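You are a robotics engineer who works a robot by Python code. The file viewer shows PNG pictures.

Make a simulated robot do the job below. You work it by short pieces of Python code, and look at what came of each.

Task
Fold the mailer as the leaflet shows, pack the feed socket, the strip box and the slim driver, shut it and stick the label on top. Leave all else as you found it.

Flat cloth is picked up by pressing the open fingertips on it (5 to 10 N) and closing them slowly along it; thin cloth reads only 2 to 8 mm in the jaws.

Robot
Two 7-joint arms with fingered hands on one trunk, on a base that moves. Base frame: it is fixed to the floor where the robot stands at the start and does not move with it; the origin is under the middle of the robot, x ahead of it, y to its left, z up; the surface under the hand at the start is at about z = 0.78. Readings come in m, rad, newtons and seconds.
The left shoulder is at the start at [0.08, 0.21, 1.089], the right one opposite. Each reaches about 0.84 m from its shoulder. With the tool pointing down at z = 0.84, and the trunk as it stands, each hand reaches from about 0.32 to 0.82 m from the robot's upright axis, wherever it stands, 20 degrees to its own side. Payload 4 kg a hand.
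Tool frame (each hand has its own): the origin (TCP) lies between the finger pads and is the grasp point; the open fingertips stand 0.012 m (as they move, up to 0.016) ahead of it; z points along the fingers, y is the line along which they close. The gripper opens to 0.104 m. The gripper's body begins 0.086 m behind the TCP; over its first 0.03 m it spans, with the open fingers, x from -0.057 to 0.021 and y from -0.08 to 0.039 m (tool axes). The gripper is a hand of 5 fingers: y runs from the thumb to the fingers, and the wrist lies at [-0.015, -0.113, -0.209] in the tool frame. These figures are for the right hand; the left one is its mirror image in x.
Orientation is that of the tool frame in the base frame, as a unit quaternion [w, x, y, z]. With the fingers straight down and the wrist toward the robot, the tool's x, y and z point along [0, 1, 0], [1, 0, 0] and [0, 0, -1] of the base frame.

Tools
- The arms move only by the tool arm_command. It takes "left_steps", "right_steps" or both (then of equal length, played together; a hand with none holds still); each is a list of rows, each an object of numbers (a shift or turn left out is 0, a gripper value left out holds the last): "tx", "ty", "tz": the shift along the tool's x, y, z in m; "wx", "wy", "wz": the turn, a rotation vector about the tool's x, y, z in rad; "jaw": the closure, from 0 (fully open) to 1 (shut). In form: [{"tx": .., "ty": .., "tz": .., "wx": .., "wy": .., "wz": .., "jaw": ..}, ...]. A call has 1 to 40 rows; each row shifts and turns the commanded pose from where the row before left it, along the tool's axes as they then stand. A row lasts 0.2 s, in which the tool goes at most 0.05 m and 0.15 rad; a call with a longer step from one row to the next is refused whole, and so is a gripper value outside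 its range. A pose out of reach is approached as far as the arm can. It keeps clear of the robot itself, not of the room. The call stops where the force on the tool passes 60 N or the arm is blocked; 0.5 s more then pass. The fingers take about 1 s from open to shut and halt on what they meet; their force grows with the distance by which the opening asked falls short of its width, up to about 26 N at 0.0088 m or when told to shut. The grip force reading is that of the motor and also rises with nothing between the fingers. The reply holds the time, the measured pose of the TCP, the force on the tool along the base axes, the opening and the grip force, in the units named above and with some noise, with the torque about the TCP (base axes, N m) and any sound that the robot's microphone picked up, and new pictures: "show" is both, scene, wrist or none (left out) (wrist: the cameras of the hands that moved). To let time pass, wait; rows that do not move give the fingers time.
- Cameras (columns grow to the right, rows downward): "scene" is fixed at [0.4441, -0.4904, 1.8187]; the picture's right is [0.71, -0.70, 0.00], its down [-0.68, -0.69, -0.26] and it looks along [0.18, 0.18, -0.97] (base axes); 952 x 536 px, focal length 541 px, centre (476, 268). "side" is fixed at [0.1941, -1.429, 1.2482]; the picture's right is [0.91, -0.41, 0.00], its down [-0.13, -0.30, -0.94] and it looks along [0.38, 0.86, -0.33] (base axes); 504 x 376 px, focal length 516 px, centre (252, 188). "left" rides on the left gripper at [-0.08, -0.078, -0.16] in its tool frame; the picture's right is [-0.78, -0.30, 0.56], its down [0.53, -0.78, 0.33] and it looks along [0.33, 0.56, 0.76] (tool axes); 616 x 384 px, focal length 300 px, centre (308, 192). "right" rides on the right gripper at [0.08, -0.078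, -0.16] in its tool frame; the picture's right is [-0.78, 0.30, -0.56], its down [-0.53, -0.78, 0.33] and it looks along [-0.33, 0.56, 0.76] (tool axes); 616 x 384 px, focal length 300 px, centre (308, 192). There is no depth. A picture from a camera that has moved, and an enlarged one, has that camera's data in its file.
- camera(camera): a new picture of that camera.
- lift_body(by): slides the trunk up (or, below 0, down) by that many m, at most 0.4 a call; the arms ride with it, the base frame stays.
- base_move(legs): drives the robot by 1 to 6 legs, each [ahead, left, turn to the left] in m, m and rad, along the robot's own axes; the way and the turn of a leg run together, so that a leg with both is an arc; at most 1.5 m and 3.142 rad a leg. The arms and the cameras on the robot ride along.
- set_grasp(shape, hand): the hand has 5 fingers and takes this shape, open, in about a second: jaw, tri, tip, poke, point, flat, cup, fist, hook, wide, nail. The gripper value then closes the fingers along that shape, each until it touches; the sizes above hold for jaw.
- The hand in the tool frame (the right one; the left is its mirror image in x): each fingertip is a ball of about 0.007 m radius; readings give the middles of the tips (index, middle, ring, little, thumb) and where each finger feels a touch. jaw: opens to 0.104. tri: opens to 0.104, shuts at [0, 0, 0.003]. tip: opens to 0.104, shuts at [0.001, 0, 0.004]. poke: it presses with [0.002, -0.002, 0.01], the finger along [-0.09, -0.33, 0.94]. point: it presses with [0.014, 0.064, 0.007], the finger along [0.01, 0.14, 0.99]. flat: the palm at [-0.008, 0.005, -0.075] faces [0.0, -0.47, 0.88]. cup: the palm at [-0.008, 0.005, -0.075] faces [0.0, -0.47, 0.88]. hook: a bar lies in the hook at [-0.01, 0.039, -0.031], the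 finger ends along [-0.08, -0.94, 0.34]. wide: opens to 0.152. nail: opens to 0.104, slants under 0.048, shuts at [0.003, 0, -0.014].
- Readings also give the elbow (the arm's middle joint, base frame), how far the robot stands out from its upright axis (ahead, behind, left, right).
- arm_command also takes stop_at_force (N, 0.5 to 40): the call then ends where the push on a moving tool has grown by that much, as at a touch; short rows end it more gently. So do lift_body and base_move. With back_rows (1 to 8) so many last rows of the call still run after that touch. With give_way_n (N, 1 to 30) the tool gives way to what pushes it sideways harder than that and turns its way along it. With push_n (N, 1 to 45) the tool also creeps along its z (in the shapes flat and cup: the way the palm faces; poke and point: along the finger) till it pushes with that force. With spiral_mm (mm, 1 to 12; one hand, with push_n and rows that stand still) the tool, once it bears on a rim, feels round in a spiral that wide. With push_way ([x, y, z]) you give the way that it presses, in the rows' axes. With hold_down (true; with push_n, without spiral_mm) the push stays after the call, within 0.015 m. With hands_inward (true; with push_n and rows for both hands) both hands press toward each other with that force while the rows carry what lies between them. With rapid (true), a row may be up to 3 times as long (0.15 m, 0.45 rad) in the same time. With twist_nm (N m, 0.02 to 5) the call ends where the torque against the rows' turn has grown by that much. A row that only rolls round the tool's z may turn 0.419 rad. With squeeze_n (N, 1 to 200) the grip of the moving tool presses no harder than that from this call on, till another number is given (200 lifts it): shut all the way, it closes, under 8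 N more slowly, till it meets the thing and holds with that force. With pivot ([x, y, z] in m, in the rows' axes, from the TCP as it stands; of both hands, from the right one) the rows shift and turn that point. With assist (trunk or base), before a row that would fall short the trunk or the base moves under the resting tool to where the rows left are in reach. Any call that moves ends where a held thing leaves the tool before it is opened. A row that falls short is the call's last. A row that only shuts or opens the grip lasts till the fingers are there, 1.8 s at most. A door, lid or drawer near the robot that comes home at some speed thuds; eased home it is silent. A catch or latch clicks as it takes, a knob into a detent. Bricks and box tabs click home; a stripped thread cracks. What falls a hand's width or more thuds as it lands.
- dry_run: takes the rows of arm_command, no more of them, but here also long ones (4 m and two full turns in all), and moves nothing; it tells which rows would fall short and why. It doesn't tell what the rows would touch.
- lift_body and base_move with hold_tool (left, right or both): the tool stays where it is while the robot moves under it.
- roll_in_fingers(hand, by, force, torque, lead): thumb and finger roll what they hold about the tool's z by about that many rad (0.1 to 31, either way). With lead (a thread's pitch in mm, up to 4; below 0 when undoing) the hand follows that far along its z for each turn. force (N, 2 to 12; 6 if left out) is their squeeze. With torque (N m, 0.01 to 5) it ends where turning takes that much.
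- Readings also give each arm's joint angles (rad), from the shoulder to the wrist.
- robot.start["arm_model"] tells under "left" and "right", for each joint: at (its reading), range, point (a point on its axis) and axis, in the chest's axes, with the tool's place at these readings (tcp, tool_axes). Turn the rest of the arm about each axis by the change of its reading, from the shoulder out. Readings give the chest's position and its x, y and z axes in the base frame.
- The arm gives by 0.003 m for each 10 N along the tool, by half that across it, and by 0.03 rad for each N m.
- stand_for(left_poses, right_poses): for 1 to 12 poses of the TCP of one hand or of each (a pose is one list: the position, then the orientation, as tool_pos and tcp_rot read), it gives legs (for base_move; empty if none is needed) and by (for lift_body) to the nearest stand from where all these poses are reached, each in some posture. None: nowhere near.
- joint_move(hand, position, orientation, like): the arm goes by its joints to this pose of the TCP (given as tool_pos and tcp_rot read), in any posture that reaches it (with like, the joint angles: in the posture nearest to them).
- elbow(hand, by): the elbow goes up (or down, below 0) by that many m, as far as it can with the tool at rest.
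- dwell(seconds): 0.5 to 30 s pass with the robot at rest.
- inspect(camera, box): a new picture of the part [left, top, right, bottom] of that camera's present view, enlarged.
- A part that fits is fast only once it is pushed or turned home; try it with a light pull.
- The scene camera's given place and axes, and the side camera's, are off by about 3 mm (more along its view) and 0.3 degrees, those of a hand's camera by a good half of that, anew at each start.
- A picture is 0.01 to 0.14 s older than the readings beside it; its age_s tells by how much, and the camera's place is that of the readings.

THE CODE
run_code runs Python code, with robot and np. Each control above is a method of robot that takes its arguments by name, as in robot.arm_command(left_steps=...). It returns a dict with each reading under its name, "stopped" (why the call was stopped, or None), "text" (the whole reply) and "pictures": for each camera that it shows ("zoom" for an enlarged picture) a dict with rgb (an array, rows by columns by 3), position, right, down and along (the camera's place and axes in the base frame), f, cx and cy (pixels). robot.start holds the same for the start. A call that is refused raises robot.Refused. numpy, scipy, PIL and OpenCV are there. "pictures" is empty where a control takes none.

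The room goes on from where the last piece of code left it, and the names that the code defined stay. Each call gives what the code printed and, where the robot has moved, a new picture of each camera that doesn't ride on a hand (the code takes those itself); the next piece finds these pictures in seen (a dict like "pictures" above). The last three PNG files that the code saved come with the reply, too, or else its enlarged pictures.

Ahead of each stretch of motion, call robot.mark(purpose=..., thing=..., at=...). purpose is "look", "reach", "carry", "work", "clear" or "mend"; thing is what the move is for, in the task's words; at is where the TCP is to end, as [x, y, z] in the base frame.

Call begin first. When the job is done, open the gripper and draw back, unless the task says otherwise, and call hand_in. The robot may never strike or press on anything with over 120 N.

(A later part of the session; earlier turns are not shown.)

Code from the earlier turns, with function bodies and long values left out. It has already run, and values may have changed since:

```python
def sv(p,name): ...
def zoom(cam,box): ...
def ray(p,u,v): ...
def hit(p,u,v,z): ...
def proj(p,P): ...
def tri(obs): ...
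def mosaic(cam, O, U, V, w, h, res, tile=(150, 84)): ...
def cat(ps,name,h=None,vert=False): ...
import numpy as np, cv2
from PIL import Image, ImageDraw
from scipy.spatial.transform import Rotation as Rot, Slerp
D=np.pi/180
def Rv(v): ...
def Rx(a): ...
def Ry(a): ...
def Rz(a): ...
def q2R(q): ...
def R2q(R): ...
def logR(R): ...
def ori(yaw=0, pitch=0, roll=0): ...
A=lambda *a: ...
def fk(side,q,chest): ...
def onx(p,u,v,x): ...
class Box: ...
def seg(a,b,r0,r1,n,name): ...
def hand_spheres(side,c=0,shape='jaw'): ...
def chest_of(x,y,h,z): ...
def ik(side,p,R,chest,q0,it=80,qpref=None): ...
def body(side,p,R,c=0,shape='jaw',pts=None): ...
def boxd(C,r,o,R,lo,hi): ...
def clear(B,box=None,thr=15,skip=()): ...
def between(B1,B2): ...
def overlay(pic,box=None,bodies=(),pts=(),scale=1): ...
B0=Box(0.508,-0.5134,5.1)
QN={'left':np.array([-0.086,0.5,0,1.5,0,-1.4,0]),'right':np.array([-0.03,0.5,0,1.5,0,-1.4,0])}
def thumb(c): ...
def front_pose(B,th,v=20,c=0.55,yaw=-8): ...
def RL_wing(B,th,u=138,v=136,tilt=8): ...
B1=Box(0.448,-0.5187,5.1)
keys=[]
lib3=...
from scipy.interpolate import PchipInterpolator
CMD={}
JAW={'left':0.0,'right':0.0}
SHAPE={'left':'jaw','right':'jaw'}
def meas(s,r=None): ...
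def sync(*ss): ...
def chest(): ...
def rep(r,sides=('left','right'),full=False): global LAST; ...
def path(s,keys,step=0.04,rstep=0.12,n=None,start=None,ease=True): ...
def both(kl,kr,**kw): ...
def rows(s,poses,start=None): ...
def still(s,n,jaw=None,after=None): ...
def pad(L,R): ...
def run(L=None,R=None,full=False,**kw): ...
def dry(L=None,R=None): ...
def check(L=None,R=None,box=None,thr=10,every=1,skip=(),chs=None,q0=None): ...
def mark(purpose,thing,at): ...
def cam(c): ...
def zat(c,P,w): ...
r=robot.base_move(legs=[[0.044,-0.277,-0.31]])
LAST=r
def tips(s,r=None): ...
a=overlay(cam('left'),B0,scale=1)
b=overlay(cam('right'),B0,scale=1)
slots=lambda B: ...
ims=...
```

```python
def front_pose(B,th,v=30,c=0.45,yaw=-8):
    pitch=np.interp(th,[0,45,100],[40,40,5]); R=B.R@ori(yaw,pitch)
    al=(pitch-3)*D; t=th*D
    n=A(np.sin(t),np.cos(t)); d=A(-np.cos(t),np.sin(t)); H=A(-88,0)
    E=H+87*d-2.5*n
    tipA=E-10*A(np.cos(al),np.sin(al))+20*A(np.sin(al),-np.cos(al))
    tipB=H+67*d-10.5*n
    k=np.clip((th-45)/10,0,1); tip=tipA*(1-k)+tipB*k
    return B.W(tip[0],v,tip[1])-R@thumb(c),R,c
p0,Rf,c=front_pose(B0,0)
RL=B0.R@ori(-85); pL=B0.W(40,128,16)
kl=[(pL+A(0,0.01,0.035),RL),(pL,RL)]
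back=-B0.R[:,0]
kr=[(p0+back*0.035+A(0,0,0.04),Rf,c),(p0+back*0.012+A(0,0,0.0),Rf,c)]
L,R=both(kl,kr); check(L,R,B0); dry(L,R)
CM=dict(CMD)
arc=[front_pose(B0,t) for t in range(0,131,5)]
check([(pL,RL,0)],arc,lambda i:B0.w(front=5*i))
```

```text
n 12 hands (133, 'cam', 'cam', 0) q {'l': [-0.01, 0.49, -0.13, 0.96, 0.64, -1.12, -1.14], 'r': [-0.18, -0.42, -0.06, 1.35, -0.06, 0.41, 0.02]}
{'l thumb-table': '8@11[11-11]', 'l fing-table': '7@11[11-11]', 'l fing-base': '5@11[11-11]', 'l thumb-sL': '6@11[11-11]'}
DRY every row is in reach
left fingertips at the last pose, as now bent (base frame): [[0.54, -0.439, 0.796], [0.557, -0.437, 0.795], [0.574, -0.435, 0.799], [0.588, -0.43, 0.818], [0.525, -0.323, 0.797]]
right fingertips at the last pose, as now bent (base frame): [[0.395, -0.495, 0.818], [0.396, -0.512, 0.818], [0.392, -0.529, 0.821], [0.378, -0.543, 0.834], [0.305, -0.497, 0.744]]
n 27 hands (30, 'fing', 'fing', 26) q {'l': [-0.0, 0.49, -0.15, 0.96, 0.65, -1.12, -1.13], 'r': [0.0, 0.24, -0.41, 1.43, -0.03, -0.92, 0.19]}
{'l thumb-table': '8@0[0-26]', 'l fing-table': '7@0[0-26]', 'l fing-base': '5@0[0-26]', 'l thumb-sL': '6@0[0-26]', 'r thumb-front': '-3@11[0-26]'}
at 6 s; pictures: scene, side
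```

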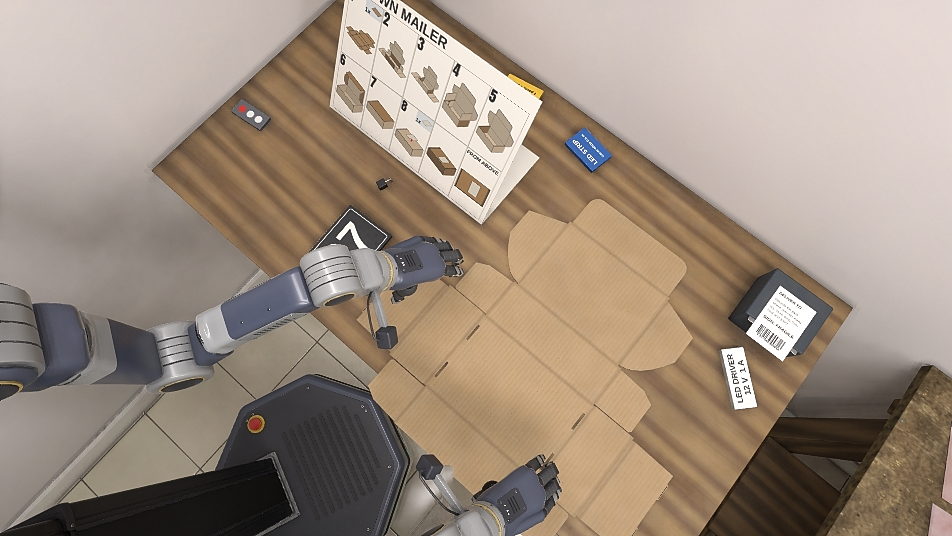

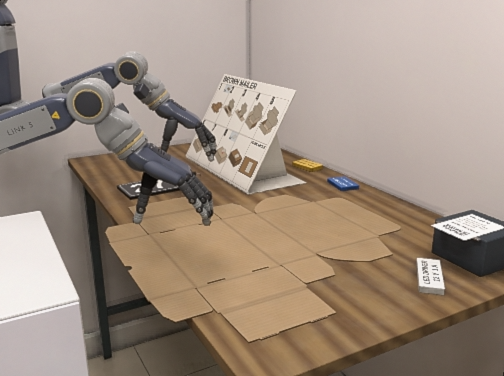

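```python
mark('reach','mailer front wall',R[-1][0])
run(L,R,full=True)
mark('work','mailer base (hold down)',pL-A(0,0,0.005))
r=run(L=still('left',5),push_n=10,hold_down=True,full=True)
cat([overlay(cam('right'),B0,pts=tips('right')),overlay(zat('side',tips('right')[4],130),pts=tips('right')),overlay(zat('side',tips('left').mean(0),130),pts=tips('left'))],'y1.png')
```

```text
t 9.7 stopped None ["left joints allow a turn about the tool's z of: [0.873, -2.618]", "right joints allow a turn about the tool's z of: [0.524, -2.443]"]
  l [ 0.5354 -0.3804  0.7983] dev [-1.1  2.  -0.2] [-0.1 -0.  -0.1] F [0.9, 0.3, -0.3] w 0.1038 g 0.0 el [ 0.25 -0.14  1.02] {}
    q [-0.016, 0.483, -0.126, 0.972, 0.644, -1.119, -1.138] tips [[-0.0061, 0.0577, 0.0031], [0.011, 0.0591, 0.0047], [0.028, 0.0599, -0.0001], [0.0436, 0.0574, -0.0183], [-0.0007, -0.0595, 0.0023]] T [0.02, -0.02, 0.03]
  r [ 0.3511 -0.4983  0.783 ] dev [ 1.3  2.8 -0.1] [-0.1  0.1 -0. ] F [0.0, -0.2, -0.2] w 0.0575 g 0.0 el [-0.13 -0.48  1.04] {}
    q [-0.171, -0.417, -0.063, 1.353, -0.051, 0.405, 0.012] tips [[0.0061, 0.0353, 0.0043], [-0.0115, 0.0361, 0.0048], [-0.0272, 0.0366, 0.0002], [-0.0431, 0.0385, -0.0119], [0.0009, -0.0364, 0.0023]] T [-0.03, -0.02, -0.05]
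t 11.0 stopped None ["left joints allow a turn about the tool's z of: [0.873, -2.618]"]
  l [ 0.537  -0.3822  0.7928] dev [ 0.5  0.2 -5.7] [-1.  -0.5 -0. ] F [-1.2, 2.7, 10.7] w 0.1031 g 0.1 el [ 0.25 -0.14  1.02] {'left_mean force': [-0.93, 1.27, 5.92], 'left_touch': [None, [0.0096, 0.0609, 0.0112], None, None, [-0.0002, -0.0596, 0.0092]]}
    q [-0.014, 0.483, -0.119, 0.944, 0.668, -1.091, -1.175] tips [[-0.0061, 0.0577, 0.0031], [0.01, 0.0582, 0.0041], [0.028, 0.0599, -0.0001], [0.0436, 0.0574, -0.0183], [0.0008, -0.0602, 0.0021]] T [-0.49, -0.15, -0.03]
  r [ 0.3507 -0.498   0.7832] dev [0.9 3.1 0.1] [-0.2  0.2 -0. ] F [-1.7, -0.2, -0.3] w 0.0575 g 0.1 el [-0.12 -0.48  1.03] {'right_mean force': [-0.05, 0.05, 0.13]}
    q [-0.173, -0.414, -0.063, 1.351, -0.051, 0.403, 0.012] tips [[0.0061, 0.0353, 0.0043], [-0.0115, 0.0361, 0.0048], [-0.0272, 0.0366, 0.0002], [-0.0431, 0.0385, -0.0119], [0.0009, -0.0364, 0.0023]] T [0.01, 0.02, 0.0]
at 11 s; pictures: scene, side, y1.png
```

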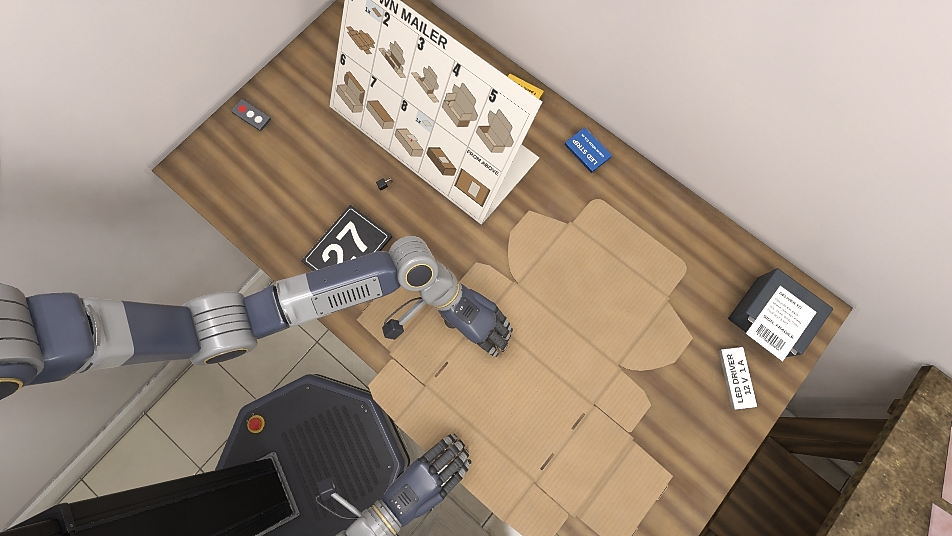

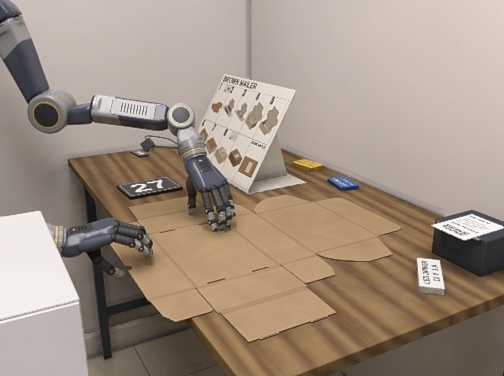

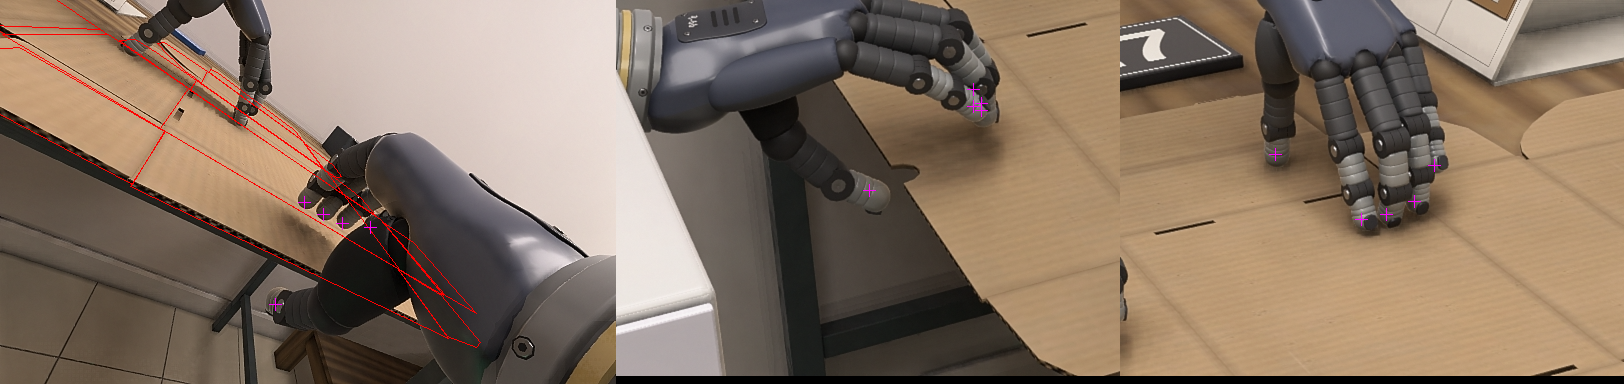

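```python
sync('right')
mark('work','mailer front wall',front_pose(B0,50)[0])
R=path('right',[front_pose(B0,t) for t in range(0,51,5)],step=0.009)
print(len(R))
r=run(R=R+still('right',3,after=R),full=True)
Bc=B0.w(front=50)
cat([overlay(cam('right'),Bc,pts=tips('right')),overlay(zat('side',B0.W(-100,0,30),220),Bc),overlay(cam('left'),Bc)],'y1.png')
```

```text
12
t 14.6 stopped None ["right joints allow a turn about the tool's z of: [0.0, 0.0]"]
  l [ 0.5391 -0.3818  0.7959] dev [ 2.6  0.6 -2.6] [-0.9 -0.8  0.5] F [2.8, -0.5, 8.5] w 0.0968 g 0.0 el [ 0.26 -0.14  1.02] {'left_mean force': [3.81, 1.1, 9.56], 'left_touch': [None, [0.0058, 0.0615, 0.0101], None, None, [-0.0012, -0.0606, 0.0081]]}
    q [-0.016, 0.485, -0.12, 0.949, 0.658, -1.091, -1.159] tips [[-0.0049, 0.0592, 0.003], [0.01, 0.0587, 0.0039], [0.028, 0.0599, -0.0001], [0.0436, 0.0574, -0.0183], [0.0009, -0.0579, 0.001]] T [-0.25, -0.09, 0.06]
  r [ 0.3887 -0.4998  0.8491] dev [-4.2 -2.3 -0.7] [0.  0.1 0.3] F [-5.6, -3.0, -0.5] w 0.056 g 0.1 el [-0.12 -0.49  1.03] {'right_mean force': [-7.63, -3.16, -0.56], 'right_touch': [None, None, None, None, [0.0008, -0.0344, -0.0172]]}
    q [-0.19, -0.386, -0.066, 1.623, -0.051, 0.051, 0.023] tips [[0.0061, 0.0353, 0.0043], [-0.0115, 0.0361, 0.0048], [-0.0272, 0.0366, 0.0002], [-0.0431, 0.0385, -0.0119], [-0.0003, -0.0351, 0.0025]] T [-0.07, 0.06, 0.12]
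at 15 s; pictures: scene, side, y1.png
```

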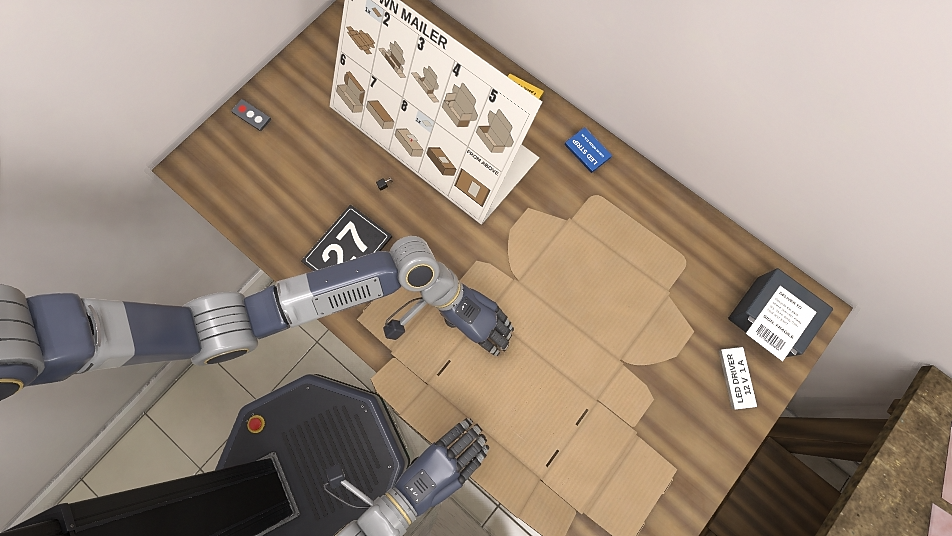

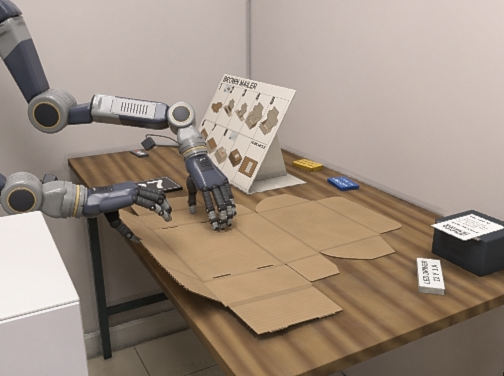

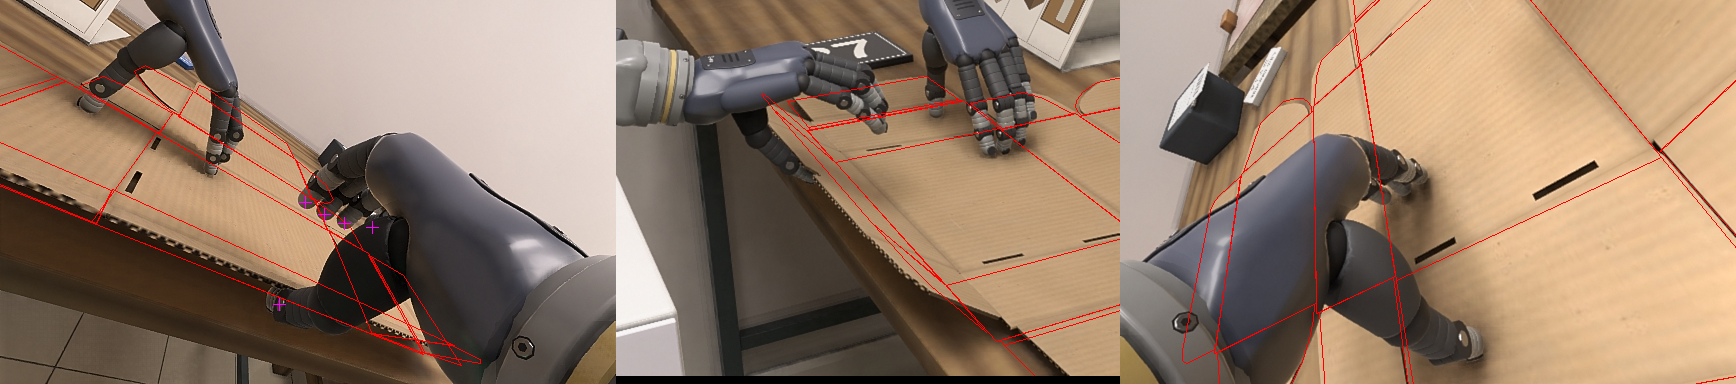

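```python
za=zoom('side',[110,190,350,370]); zb=zoom('scene',[350,300,700,536]); 
def up(p,s=2): return np.asarray(Image.fromarray(np.asarray(p['rgb']).astype(np.uint8)).resize((p['rgb'].shape[1]*s,p['rgb'].shape[0]*s),Image.LANCZOS))
Image.fromarray(up(za,3)).save('y1.png'); Image.fromarray(up(zb,2)).save('y2.png')
zl=cam('left'); zr=cam('right'); cat([up(zl),up(zr)],'y3.png',vert=True)
```

```text
at 19 s; pictures: y1.png, y2.png, y3.png
```

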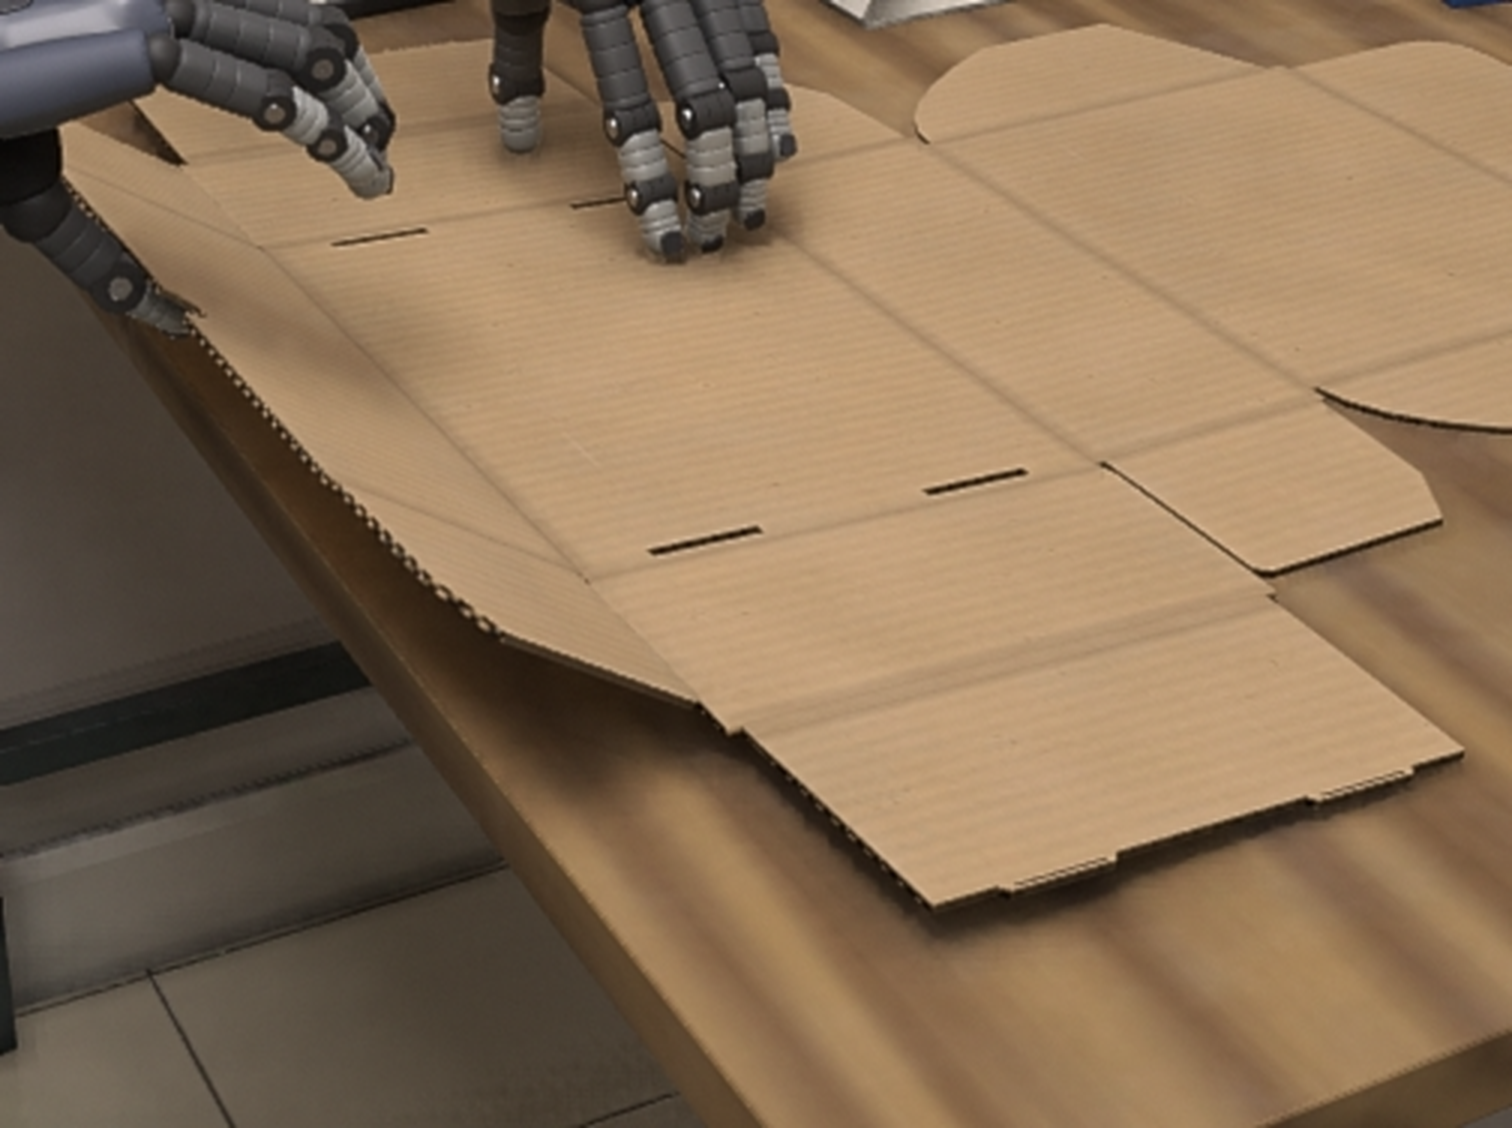

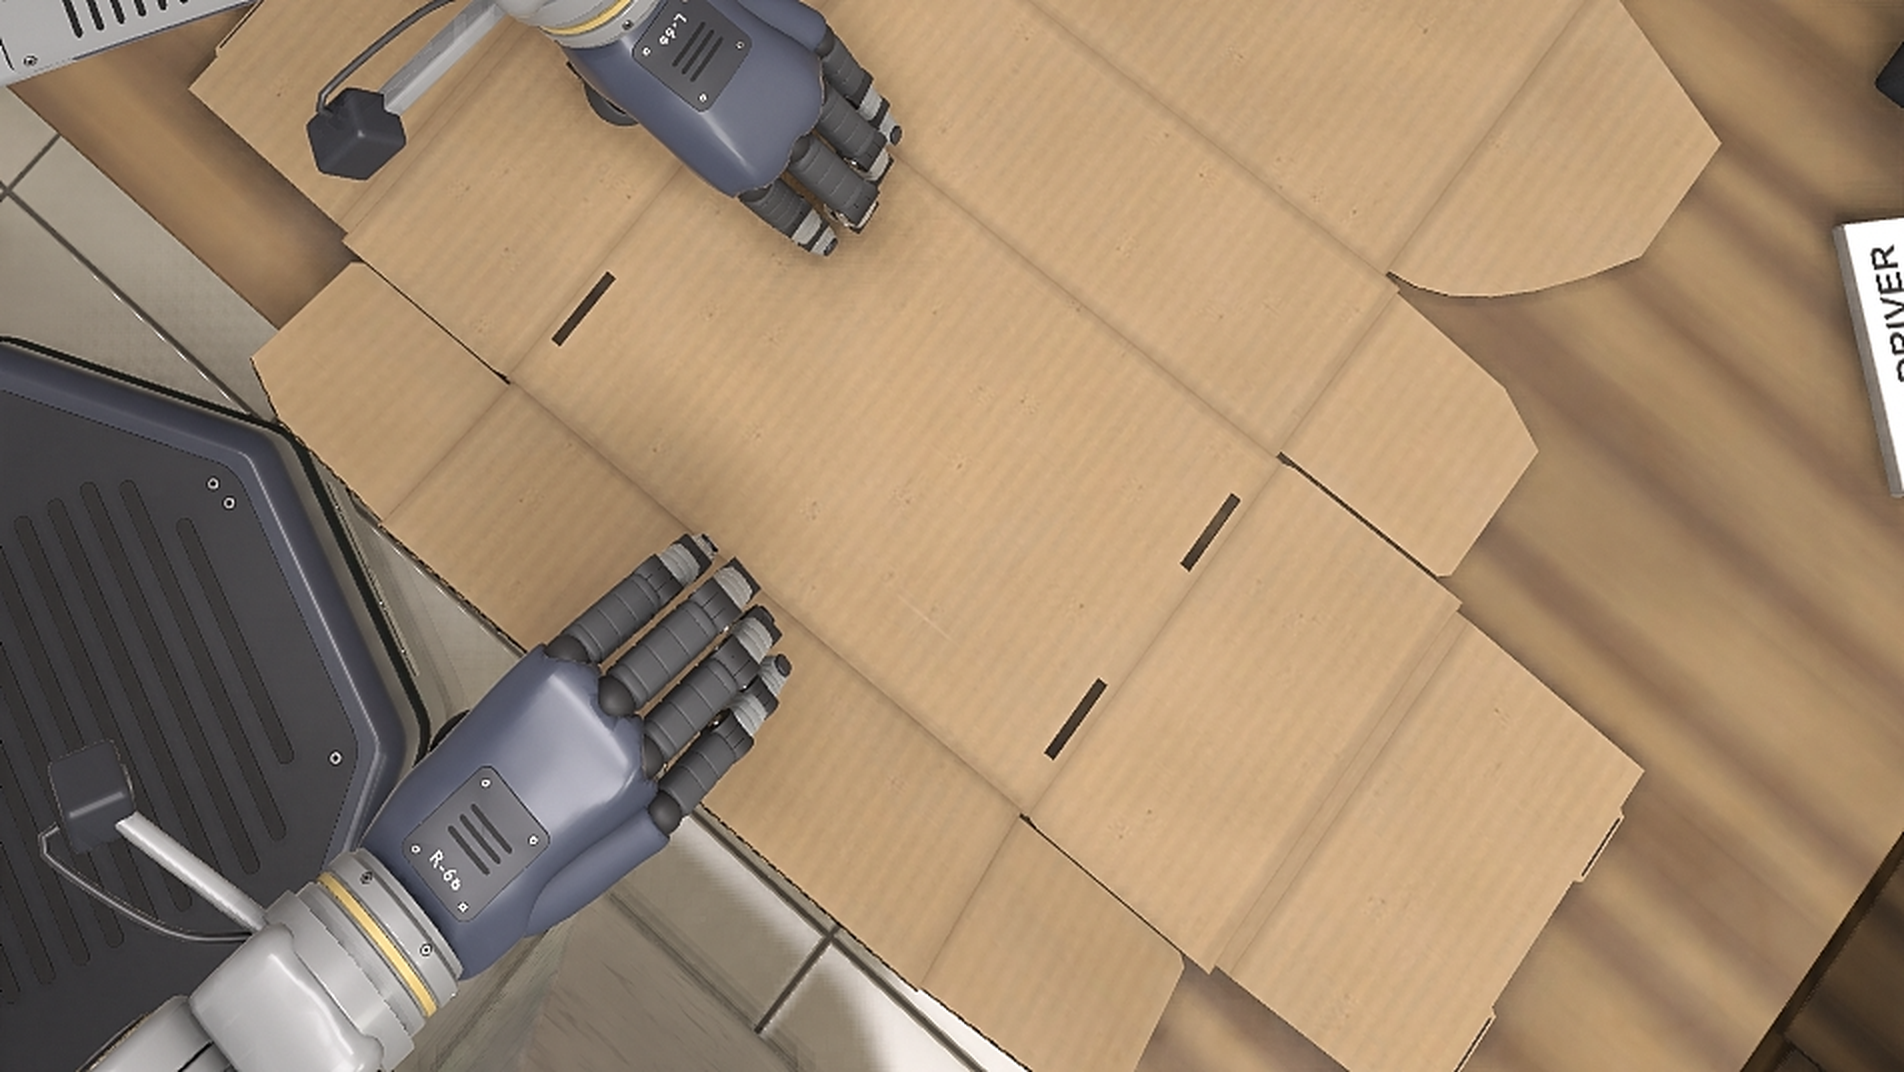

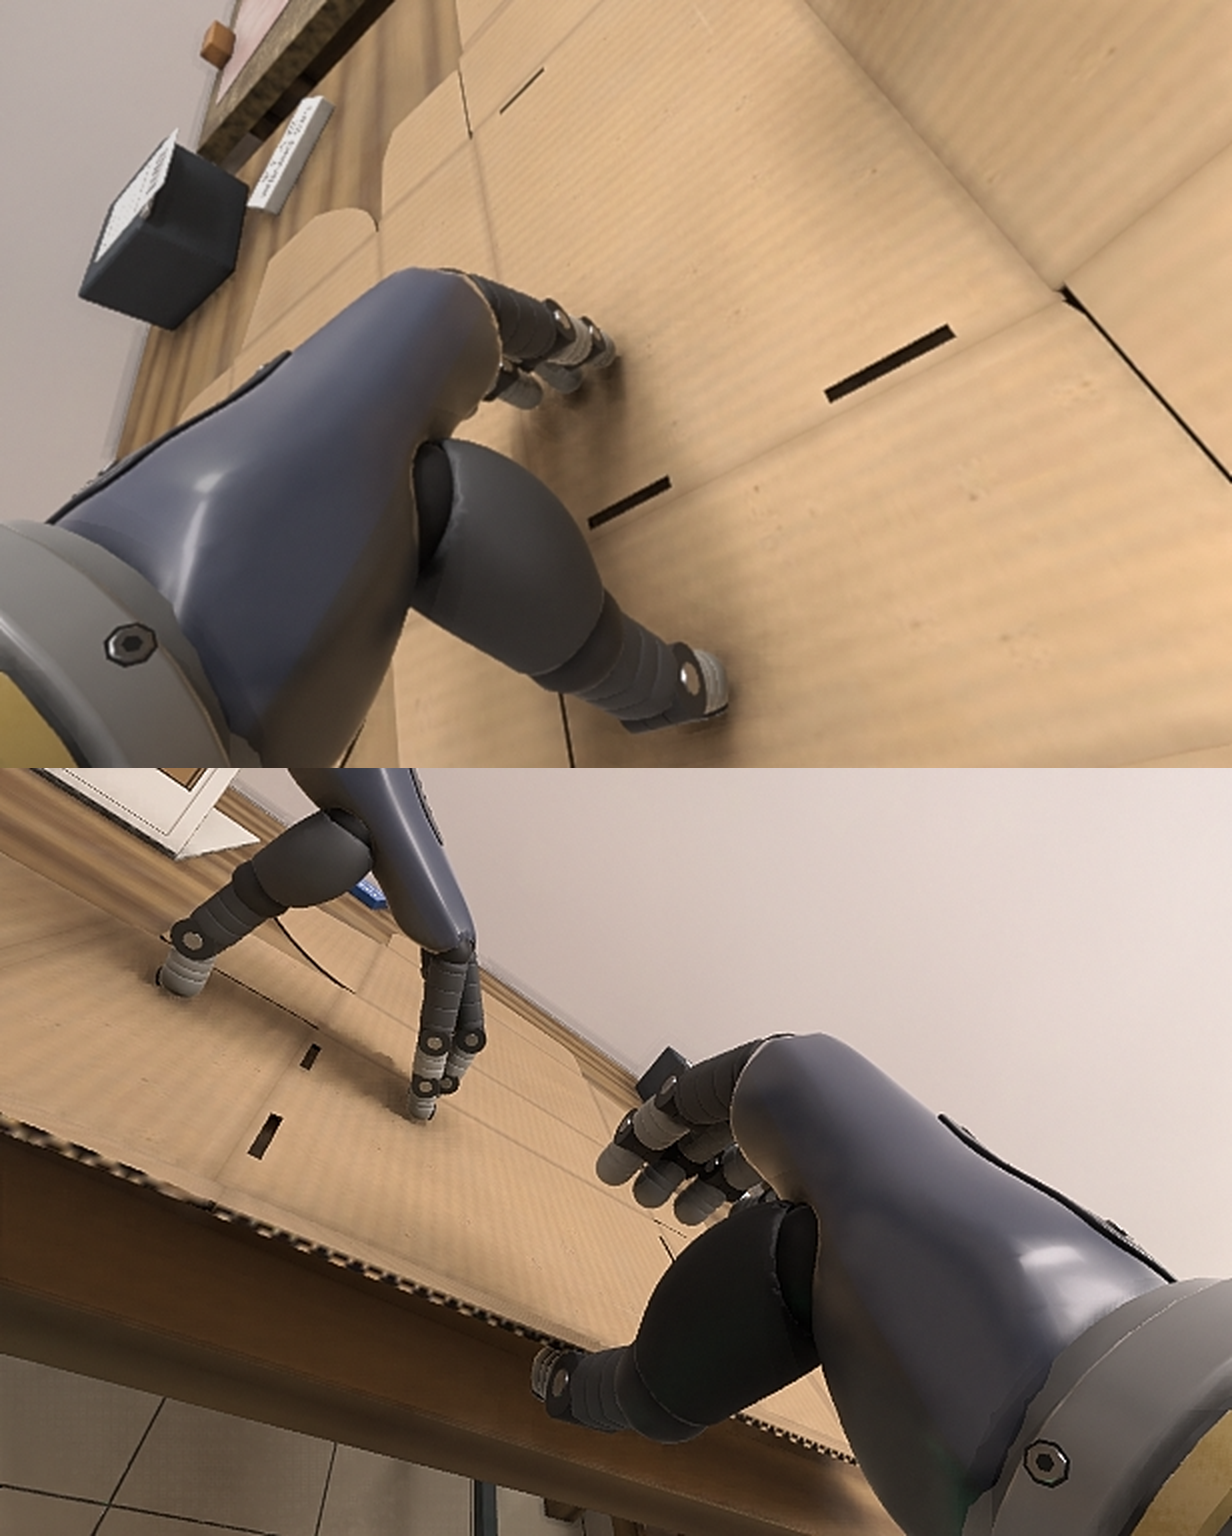

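```python
lib4 = r'''
from scipy.optimize import least_squares
def mk(d):
    b=Box(d['x'],d['y'],d['yaw'],**{k:v for k,v in d.items() if k not in('x','y','yaw','z','pitch','rol')})
    b.R=Rz(d['yaw'])@Ry(d.get('pitch',0))@Rx(d.get('rol',0)); b.p=b.p+A(0,0,d.get('z',0)); b.d=dict(d); return b
def pt(b,n,x,y,z=0,F=None):
    R,o=(F or b.frames())[n]; return o+R@A(x,y,z)/1000
def fit(d0,free,obs,show=True):
    # obs: (picture,scale,panel,x,y,u,v)
    def res(x):
        d=dict(d0); d.update(zip(free,x)); b=mk(d); F=b.frames(); out=[]
        for p,s,n,a,c,u,v in obs:
            P=pt(b,n,a,c,F=F); out+=list((proj(p,P)-A(u,v)/s)/p['f']*((P-p['position'])@p['along'])*1000)
        return np.array(out)
    r=least_squares(res,[d0.get(k,0) for k in free],x_scale=[0.001 if k in('x','y','z') else 0.5 for k in free],loss='soft_l1',f_scale=2)
    d=dict(d0); d.update({k:round(float(v),4) for k,v in zip(free,r.x)})
    if show: print(d); print('res mm',np.linalg.norm(r.fun.reshape(-1,2),axis=1).round(1))
    return mk(d)
def up(p,s=2):
    a=p['rgb'] if isinstance(p,dict) else p
    return np.asarray(Image.fromarray(np.asarray(a).astype(np.uint8)).resize((a.shape[1]*s,a.shape[0]*s),Image.LANCZOS))
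def save(a,n): Image.fromarray(np.asarray(a).astype(np.uint8)).save(n)
'''
exec(lib4); open('lib4.py','w').write(lib4)
obs=[(za,3,'base',-63.5,-126.5,651,552),(za,3,'base',63.5,-126.5,1025,471),(za,3,'base',-63.5,126.5,333,244),(za,3,'iR',84,-81,932,906),(za,3,'iR',84,81,1463,752),(za,3,'eFR',82,-68,503,633),(za,3,'eBR',82,68,1441,519),
(zb,2,'base',-63.5,-126.5,1049,756),(zb,2,'base',63.5,-126.5,1236,497),(zb,2,'base',-63.5,126.5,556,343),(zb,2,'iR',84,81,1643,770),(zb,2,'eFL',82,68,252,359),(zb,2,'front',87,-130,381,526),(zb,2,'front',87,130,917,989),(zb,2,'eBR',82,68,1537,451),(zb,2,'wR',79,129,1721,143),(zb,2,'iL',84,81,190,89)]
Bc=fit(dict(x=0.515,y=-0.51,yaw=5.1,front=30),['x','y','yaw','z','pitch','rol','front','back'],obs)
rep(robot.dwell(seconds=1),full=True)
```

```text
{'x': 0.5159, 'y': -0.514, 'yaw': 6.2261, 'front': 30.4302, 'z': 0.0049, 'pitch': 3.5357, 'rol': 0.2512, 'back': 6.0958}
res mm [0.5 0.3 0.7 1.  0.4 2.8 2.3 0.4 0.8 0.6 1.9 1.1 0.2 0.4 1.3 4.2 1. ]
t 22.3 stopped None 
  l [ 0.5382 -0.3808  0.7952] dev [ 1.7  1.6 -3.3] [-0.6 -0.5  0.3] F [1.6, -0.5, 9.4] w 0.0938 g 0.1 el [ 0.26 -0.14  1.02] {'left_mean force': [1.75, 0.04, 9.73], 'left_touch': [None, [0.007, 0.0625, 0.0113], None, None, [-0.0031, -0.0623, 0.0079]]}
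    q [-0.016, 0.485, -0.122, 0.951, 0.654, -1.096, -1.155] tips [[-0.0049, 0.0592, 0.003], [0.0108, 0.059, 0.0041], [0.028, 0.0599, -0.0001], [0.0436, 0.0574, -0.0183], [-0.0012, -0.0568, 0.0016]] T [-0.08, -0.11, 0.04]
  r [ 0.3908 -0.4996  0.8483] dev [-2.1 -2.1 -1.5] [ 0.1 -0.1  0.1] F [-1.7, -1.1, -1.6] w 0.0573 g 0.0 el [-0.12 -0.49  1.03] {'right_mean force': [-2.79, -0.93, -1.89], 'right_touch': [None, None, None, None, [0.0009, -0.0349, -0.0101]]}
    q [-0.182, -0.384, -0.073, 1.618, -0.051, 0.056, 0.021] tips [[0.0061, 0.0353, 0.0043], [-0.0115, 0.0361, 0.0048], [-0.0272, 0.0366, 0.0002], [-0.0431, 0.0385, -0.0119], [-0.0004, -0.036, 0.0027]] T [-0.02, -0.04, 0.09]
at 22 s; pictures: scene, side
```

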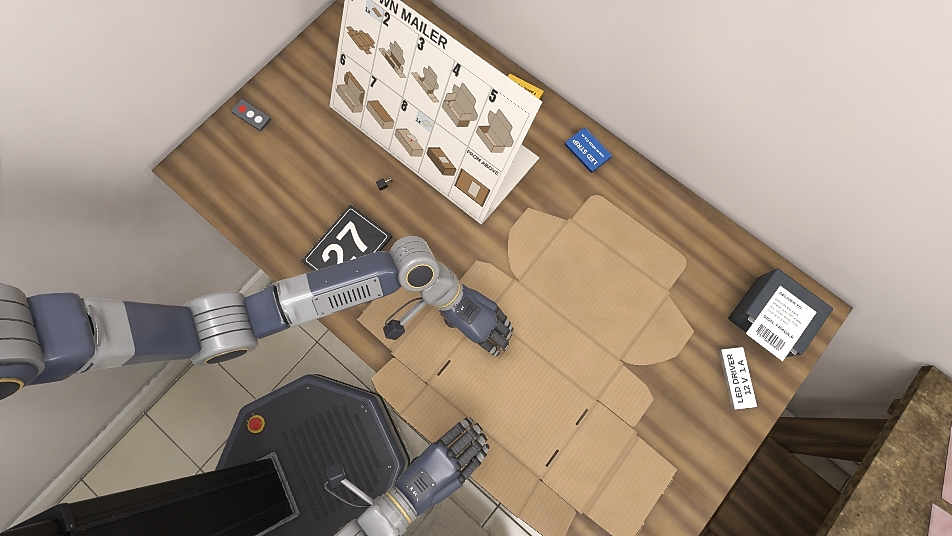

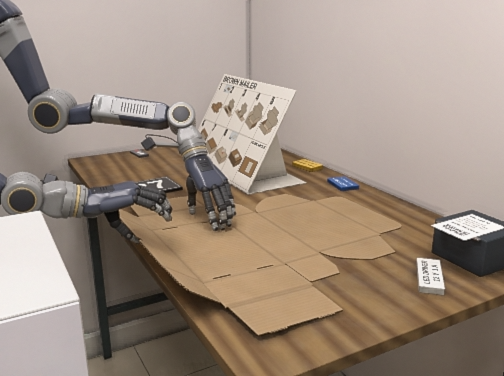

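```python
mark('work','mailer front wall',front_pose(B0,90)[0])
r=run(L=still('left',4),push_n=20,hold_down=True,full=True)
B1=Box(0.5159,-0.514,6.2)
t=B1.L(tips('right')[4]); print('thumb',t)
d=t[[0,2]]-A(-88,0); print('rho',np.linalg.norm(d),'ang',np.degrees(np.arctan2(d[1],-d[0])))
cat([overlay(zat('side',B0.W(-50,0,30),220),B1.w(front=40)),overlay(cam('right'),B1.w(front=40),pts=tips('right'))],'y1.png')
```

```text
t 23.8 stopped None ["left joints allow a turn about the tool's z of: [0.698, -2.618]"]
  l [ 0.5393 -0.3823  0.7945] dev [ 2.8  0.1 -4. ] [-1.2 -0.9  0.2] F [-2.1, 1.6, 19.5] w 0.0946 g 0.0 el [ 0.26 -0.14  1.02] {'left_mean force': [-0.23, 1.56, 17.07], 'left_touch': [None, [0.0062, 0.0608, 0.0115], None, None, [-0.0035, -0.0641, 0.0081]]}
    q [-0.016, 0.489, -0.119, 0.937, 0.668, -1.084, -1.173] tips [[-0.0049, 0.0592, 0.003], [0.0114, 0.0583, 0.0037], [0.028, 0.0599, -0.0001], [0.0436, 0.0574, -0.0183], [-0.001, -0.058, 0.0009]] T [-0.32, -0.08, -0.03]
  r [ 0.3891 -0.4975  0.8495] dev [-3.8 -0.  -0.3] [ 0.1 -0.4  0.2] F [-0.8, -0.5, -3.8] w 0.057 g 0.2 el [-0.12 -0.49  1.03] {'right_mean force': [-0.82, -0.95, -3.61], 'right_touch': [None, None, None, None, [0.0012, -0.033, -0.0072]]}
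    q [-0.18, -0.379, -0.075, 1.609, -0.051, 0.063, 0.021] tips [[0.0061, 0.0353, 0.0043], [-0.0115, 0.0361, 0.0048], [-0.0272, 0.0366, 0.0002], [-0.0431, 0.0385, -0.0119], [-0.0002, -0.0368, 0.0029]] T [-0.01, -0.12, 0.06]
thumb [-151.52617773   34.21680021   42.44046096]
rho 76.39874333061589 ang 33.7460254186571
at 24 s; pictures: scene, side, y1.png
```

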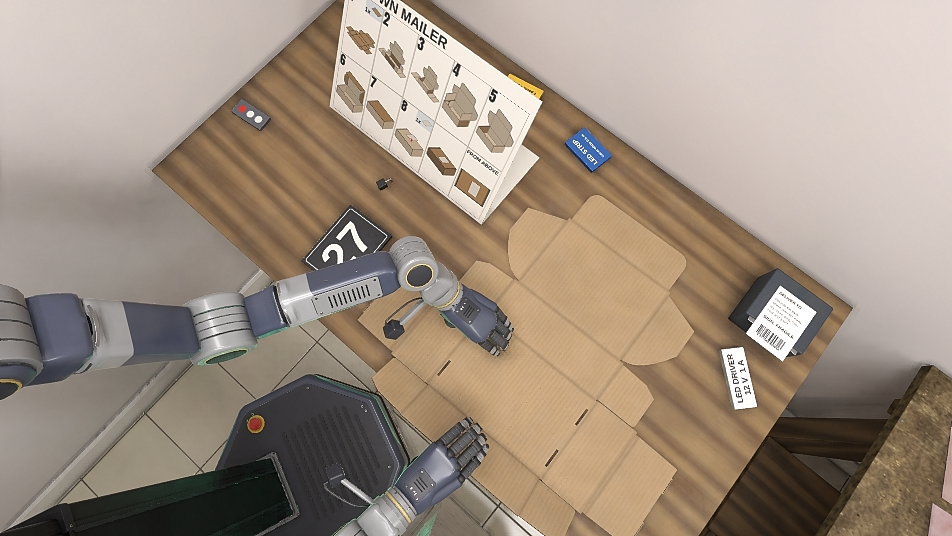

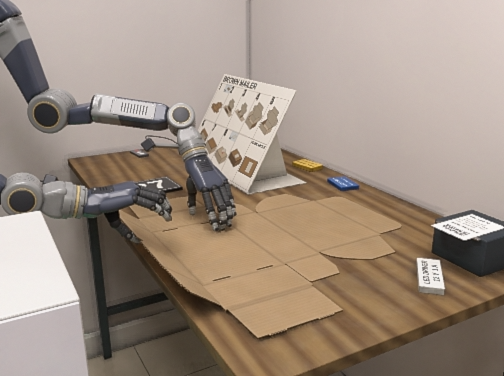

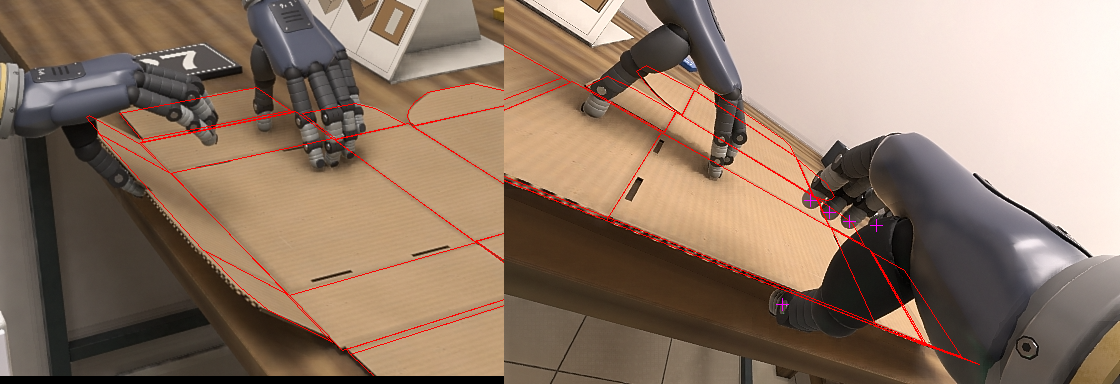

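```python
def front2(B,a,rho,pitch,v=33,c=0.45):
    R=B0.R@ori(-8,pitch); tip=A(-88-rho*np.cos(a*D),v,rho*np.sin(a*D))
    return B.W(*tip)-R@A(0,-0.0366,0.0025),R,c
aa=np.arange(40,109,4.0)
ks=[front2(B1,a,np.interp(a,[36,108],[75,69]),np.interp(a,[36,105],[40,0])) for a in aa]
R=path('right',ks,step=0.012,rstep=0.07); check(None,R,lambda i:B1.w(front=42+i/(len(R)-1)*75),skip=('table',))
mark('work','mailer front wall',R[-1][0])
r=run(R=R+still('right',2,after=R),full=True)
t=B1.L(tips('right')[4]); d=t[[0,2]]-A(-88,0); print('rho',np.linalg.norm(d),'ang',np.degrees(np.arctan2(d[1],-d[0])))
za=zat('side',B0.W(-50,0,30),240); save(overlay(za,B1.w(front=116),scale=2),'y1.png')
R=path('right',[front2(B1,a,70,0) for a in(100,90,80,72)],step=0.012)
r=run(R=R+still('right',2,after=R),full=True)
za=zat('side',B0.W(-50,0,30),240); save(overlay(za,B1.w(front=90),scale=2),'y2.png')
```

```text
n 12 hands (33, 'fing', 'fing', 11) q {'l': [-0.02, 0.5, -0.13, 0.95, 0.65, -1.11, -1.14], 'r': [-0.13, 0.28, -0.24, 1.41, -0.01, -1.05, 0.13]}
{'l fing-base': '5@0[0-11]', 'l thumb-sL': '6@0[0-11]', 'r thumb-front': '-9@0[0-11]'}
t 27.6 stopped None ["right joints allow a turn about the tool's z of: [2.269, -2.269]"]
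  l [ 0.5401 -0.3838  0.7933] dev [ 3.6 -1.4 -5.2] [-1.1 -0.7  0.6] F [0.1, 1.9, 19.2] w 0.0933 g 0.0 el [ 0.26 -0.14  1.02] {'left_mean force': [-0.8, 1.78, 18.74], 'left_touch': [None, [0.0081, 0.062, 0.0116], None, None, [-0.0042, -0.0632, 0.0074]]}
    q [-0.017, 0.487, -0.119, 0.937, 0.663, -1.077, -1.166] tips [[-0.0049, 0.0592, 0.003], [0.0107, 0.0611, 0.0026], [0.028, 0.0599, -0.0001], [0.0436, 0.0574, -0.0183], [-0.0013, -0.0573, 0.0004]] T [-0.2, -0.1, 0.24]
  r [ 0.4798 -0.4914  0.8523] dev [-2.8 -1.2  1.7] [ 0.1 -0.5  0.3] F [-3.4, -2.4, 0.4] w 0.0562 g 0.1 el [ 0.07 -0.51  1.  ] {'right_mean force': [-4.2, -1.54, -0.07], 'right_touch': [None, None, None, None, [0.0013, -0.0311, 0.0045]]}
    q [-0.194, 0.257, -0.152, 1.44, -0.016, -1.045, 0.094] tips [[0.0061, 0.0353, 0.0043], [-0.0115, 0.0361, 0.0048], [-0.0272, 0.0366, 0.0002], [-0.0431, 0.0385, -0.0119], [-0.0002, -0.0368, 0.0029]] T [-0.01, 0.02, 0.04]
rho 69.02701690511536 ang 105.27101405293321
t 29.9 stopped None ["right joints allow a turn about the tool's z of: [2.967, -3.142]"]
  l [ 0.5402 -0.3835  0.7937] dev [ 3.7 -1.1 -4.8] [-1.4 -0.9  0.7] F [-0.9, 3.2, 19.6] w 0.0935 g 0.1 el [ 0.26 -0.14  1.03] {'left_mean force': [-0.58, 2.02, 19.62], 'left_touch': [None, [0.0074, 0.0621, 0.0123], None, None, [-0.004, -0.0625, 0.0076]]}
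    q [-0.016, 0.483, -0.117, 0.939, 0.668, -1.075, -1.169] tips [[-0.0049, 0.0592, 0.003], [0.0103, 0.0587, 0.0041], [0.028, 0.0599, -0.0001], [0.0436, 0.0574, -0.0183], [-0.0013, -0.0573, 0.0004]] T [-0.42, -0.13, 0.31]
  r [ 0.4379 -0.4954  0.851 ] dev [-2.  -0.5 -0.6] [ 0.1 -0.5  0.1] F [-0.5, 0.5, -0.3] w 0.0563 g 0.1 el [ 0.03 -0.51  1.  ] {'right_mean force': [-0.66, 0.23, 0.26]}
    q [-0.171, 0.115, -0.143, 1.593, -0.017, -1.056, 0.061] tips [[0.0061, 0.0353, 0.0043], [-0.0115, 0.0361, 0.0048], [-0.0272, 0.0366, 0.0002], [-0.0431, 0.0385, -0.0119], [-0.0001, -0.0365, 0.0021]] T [-0.04, -0.02, 0.02]
at 30 s; pictures: scene, side, y1.png, y2.png
```

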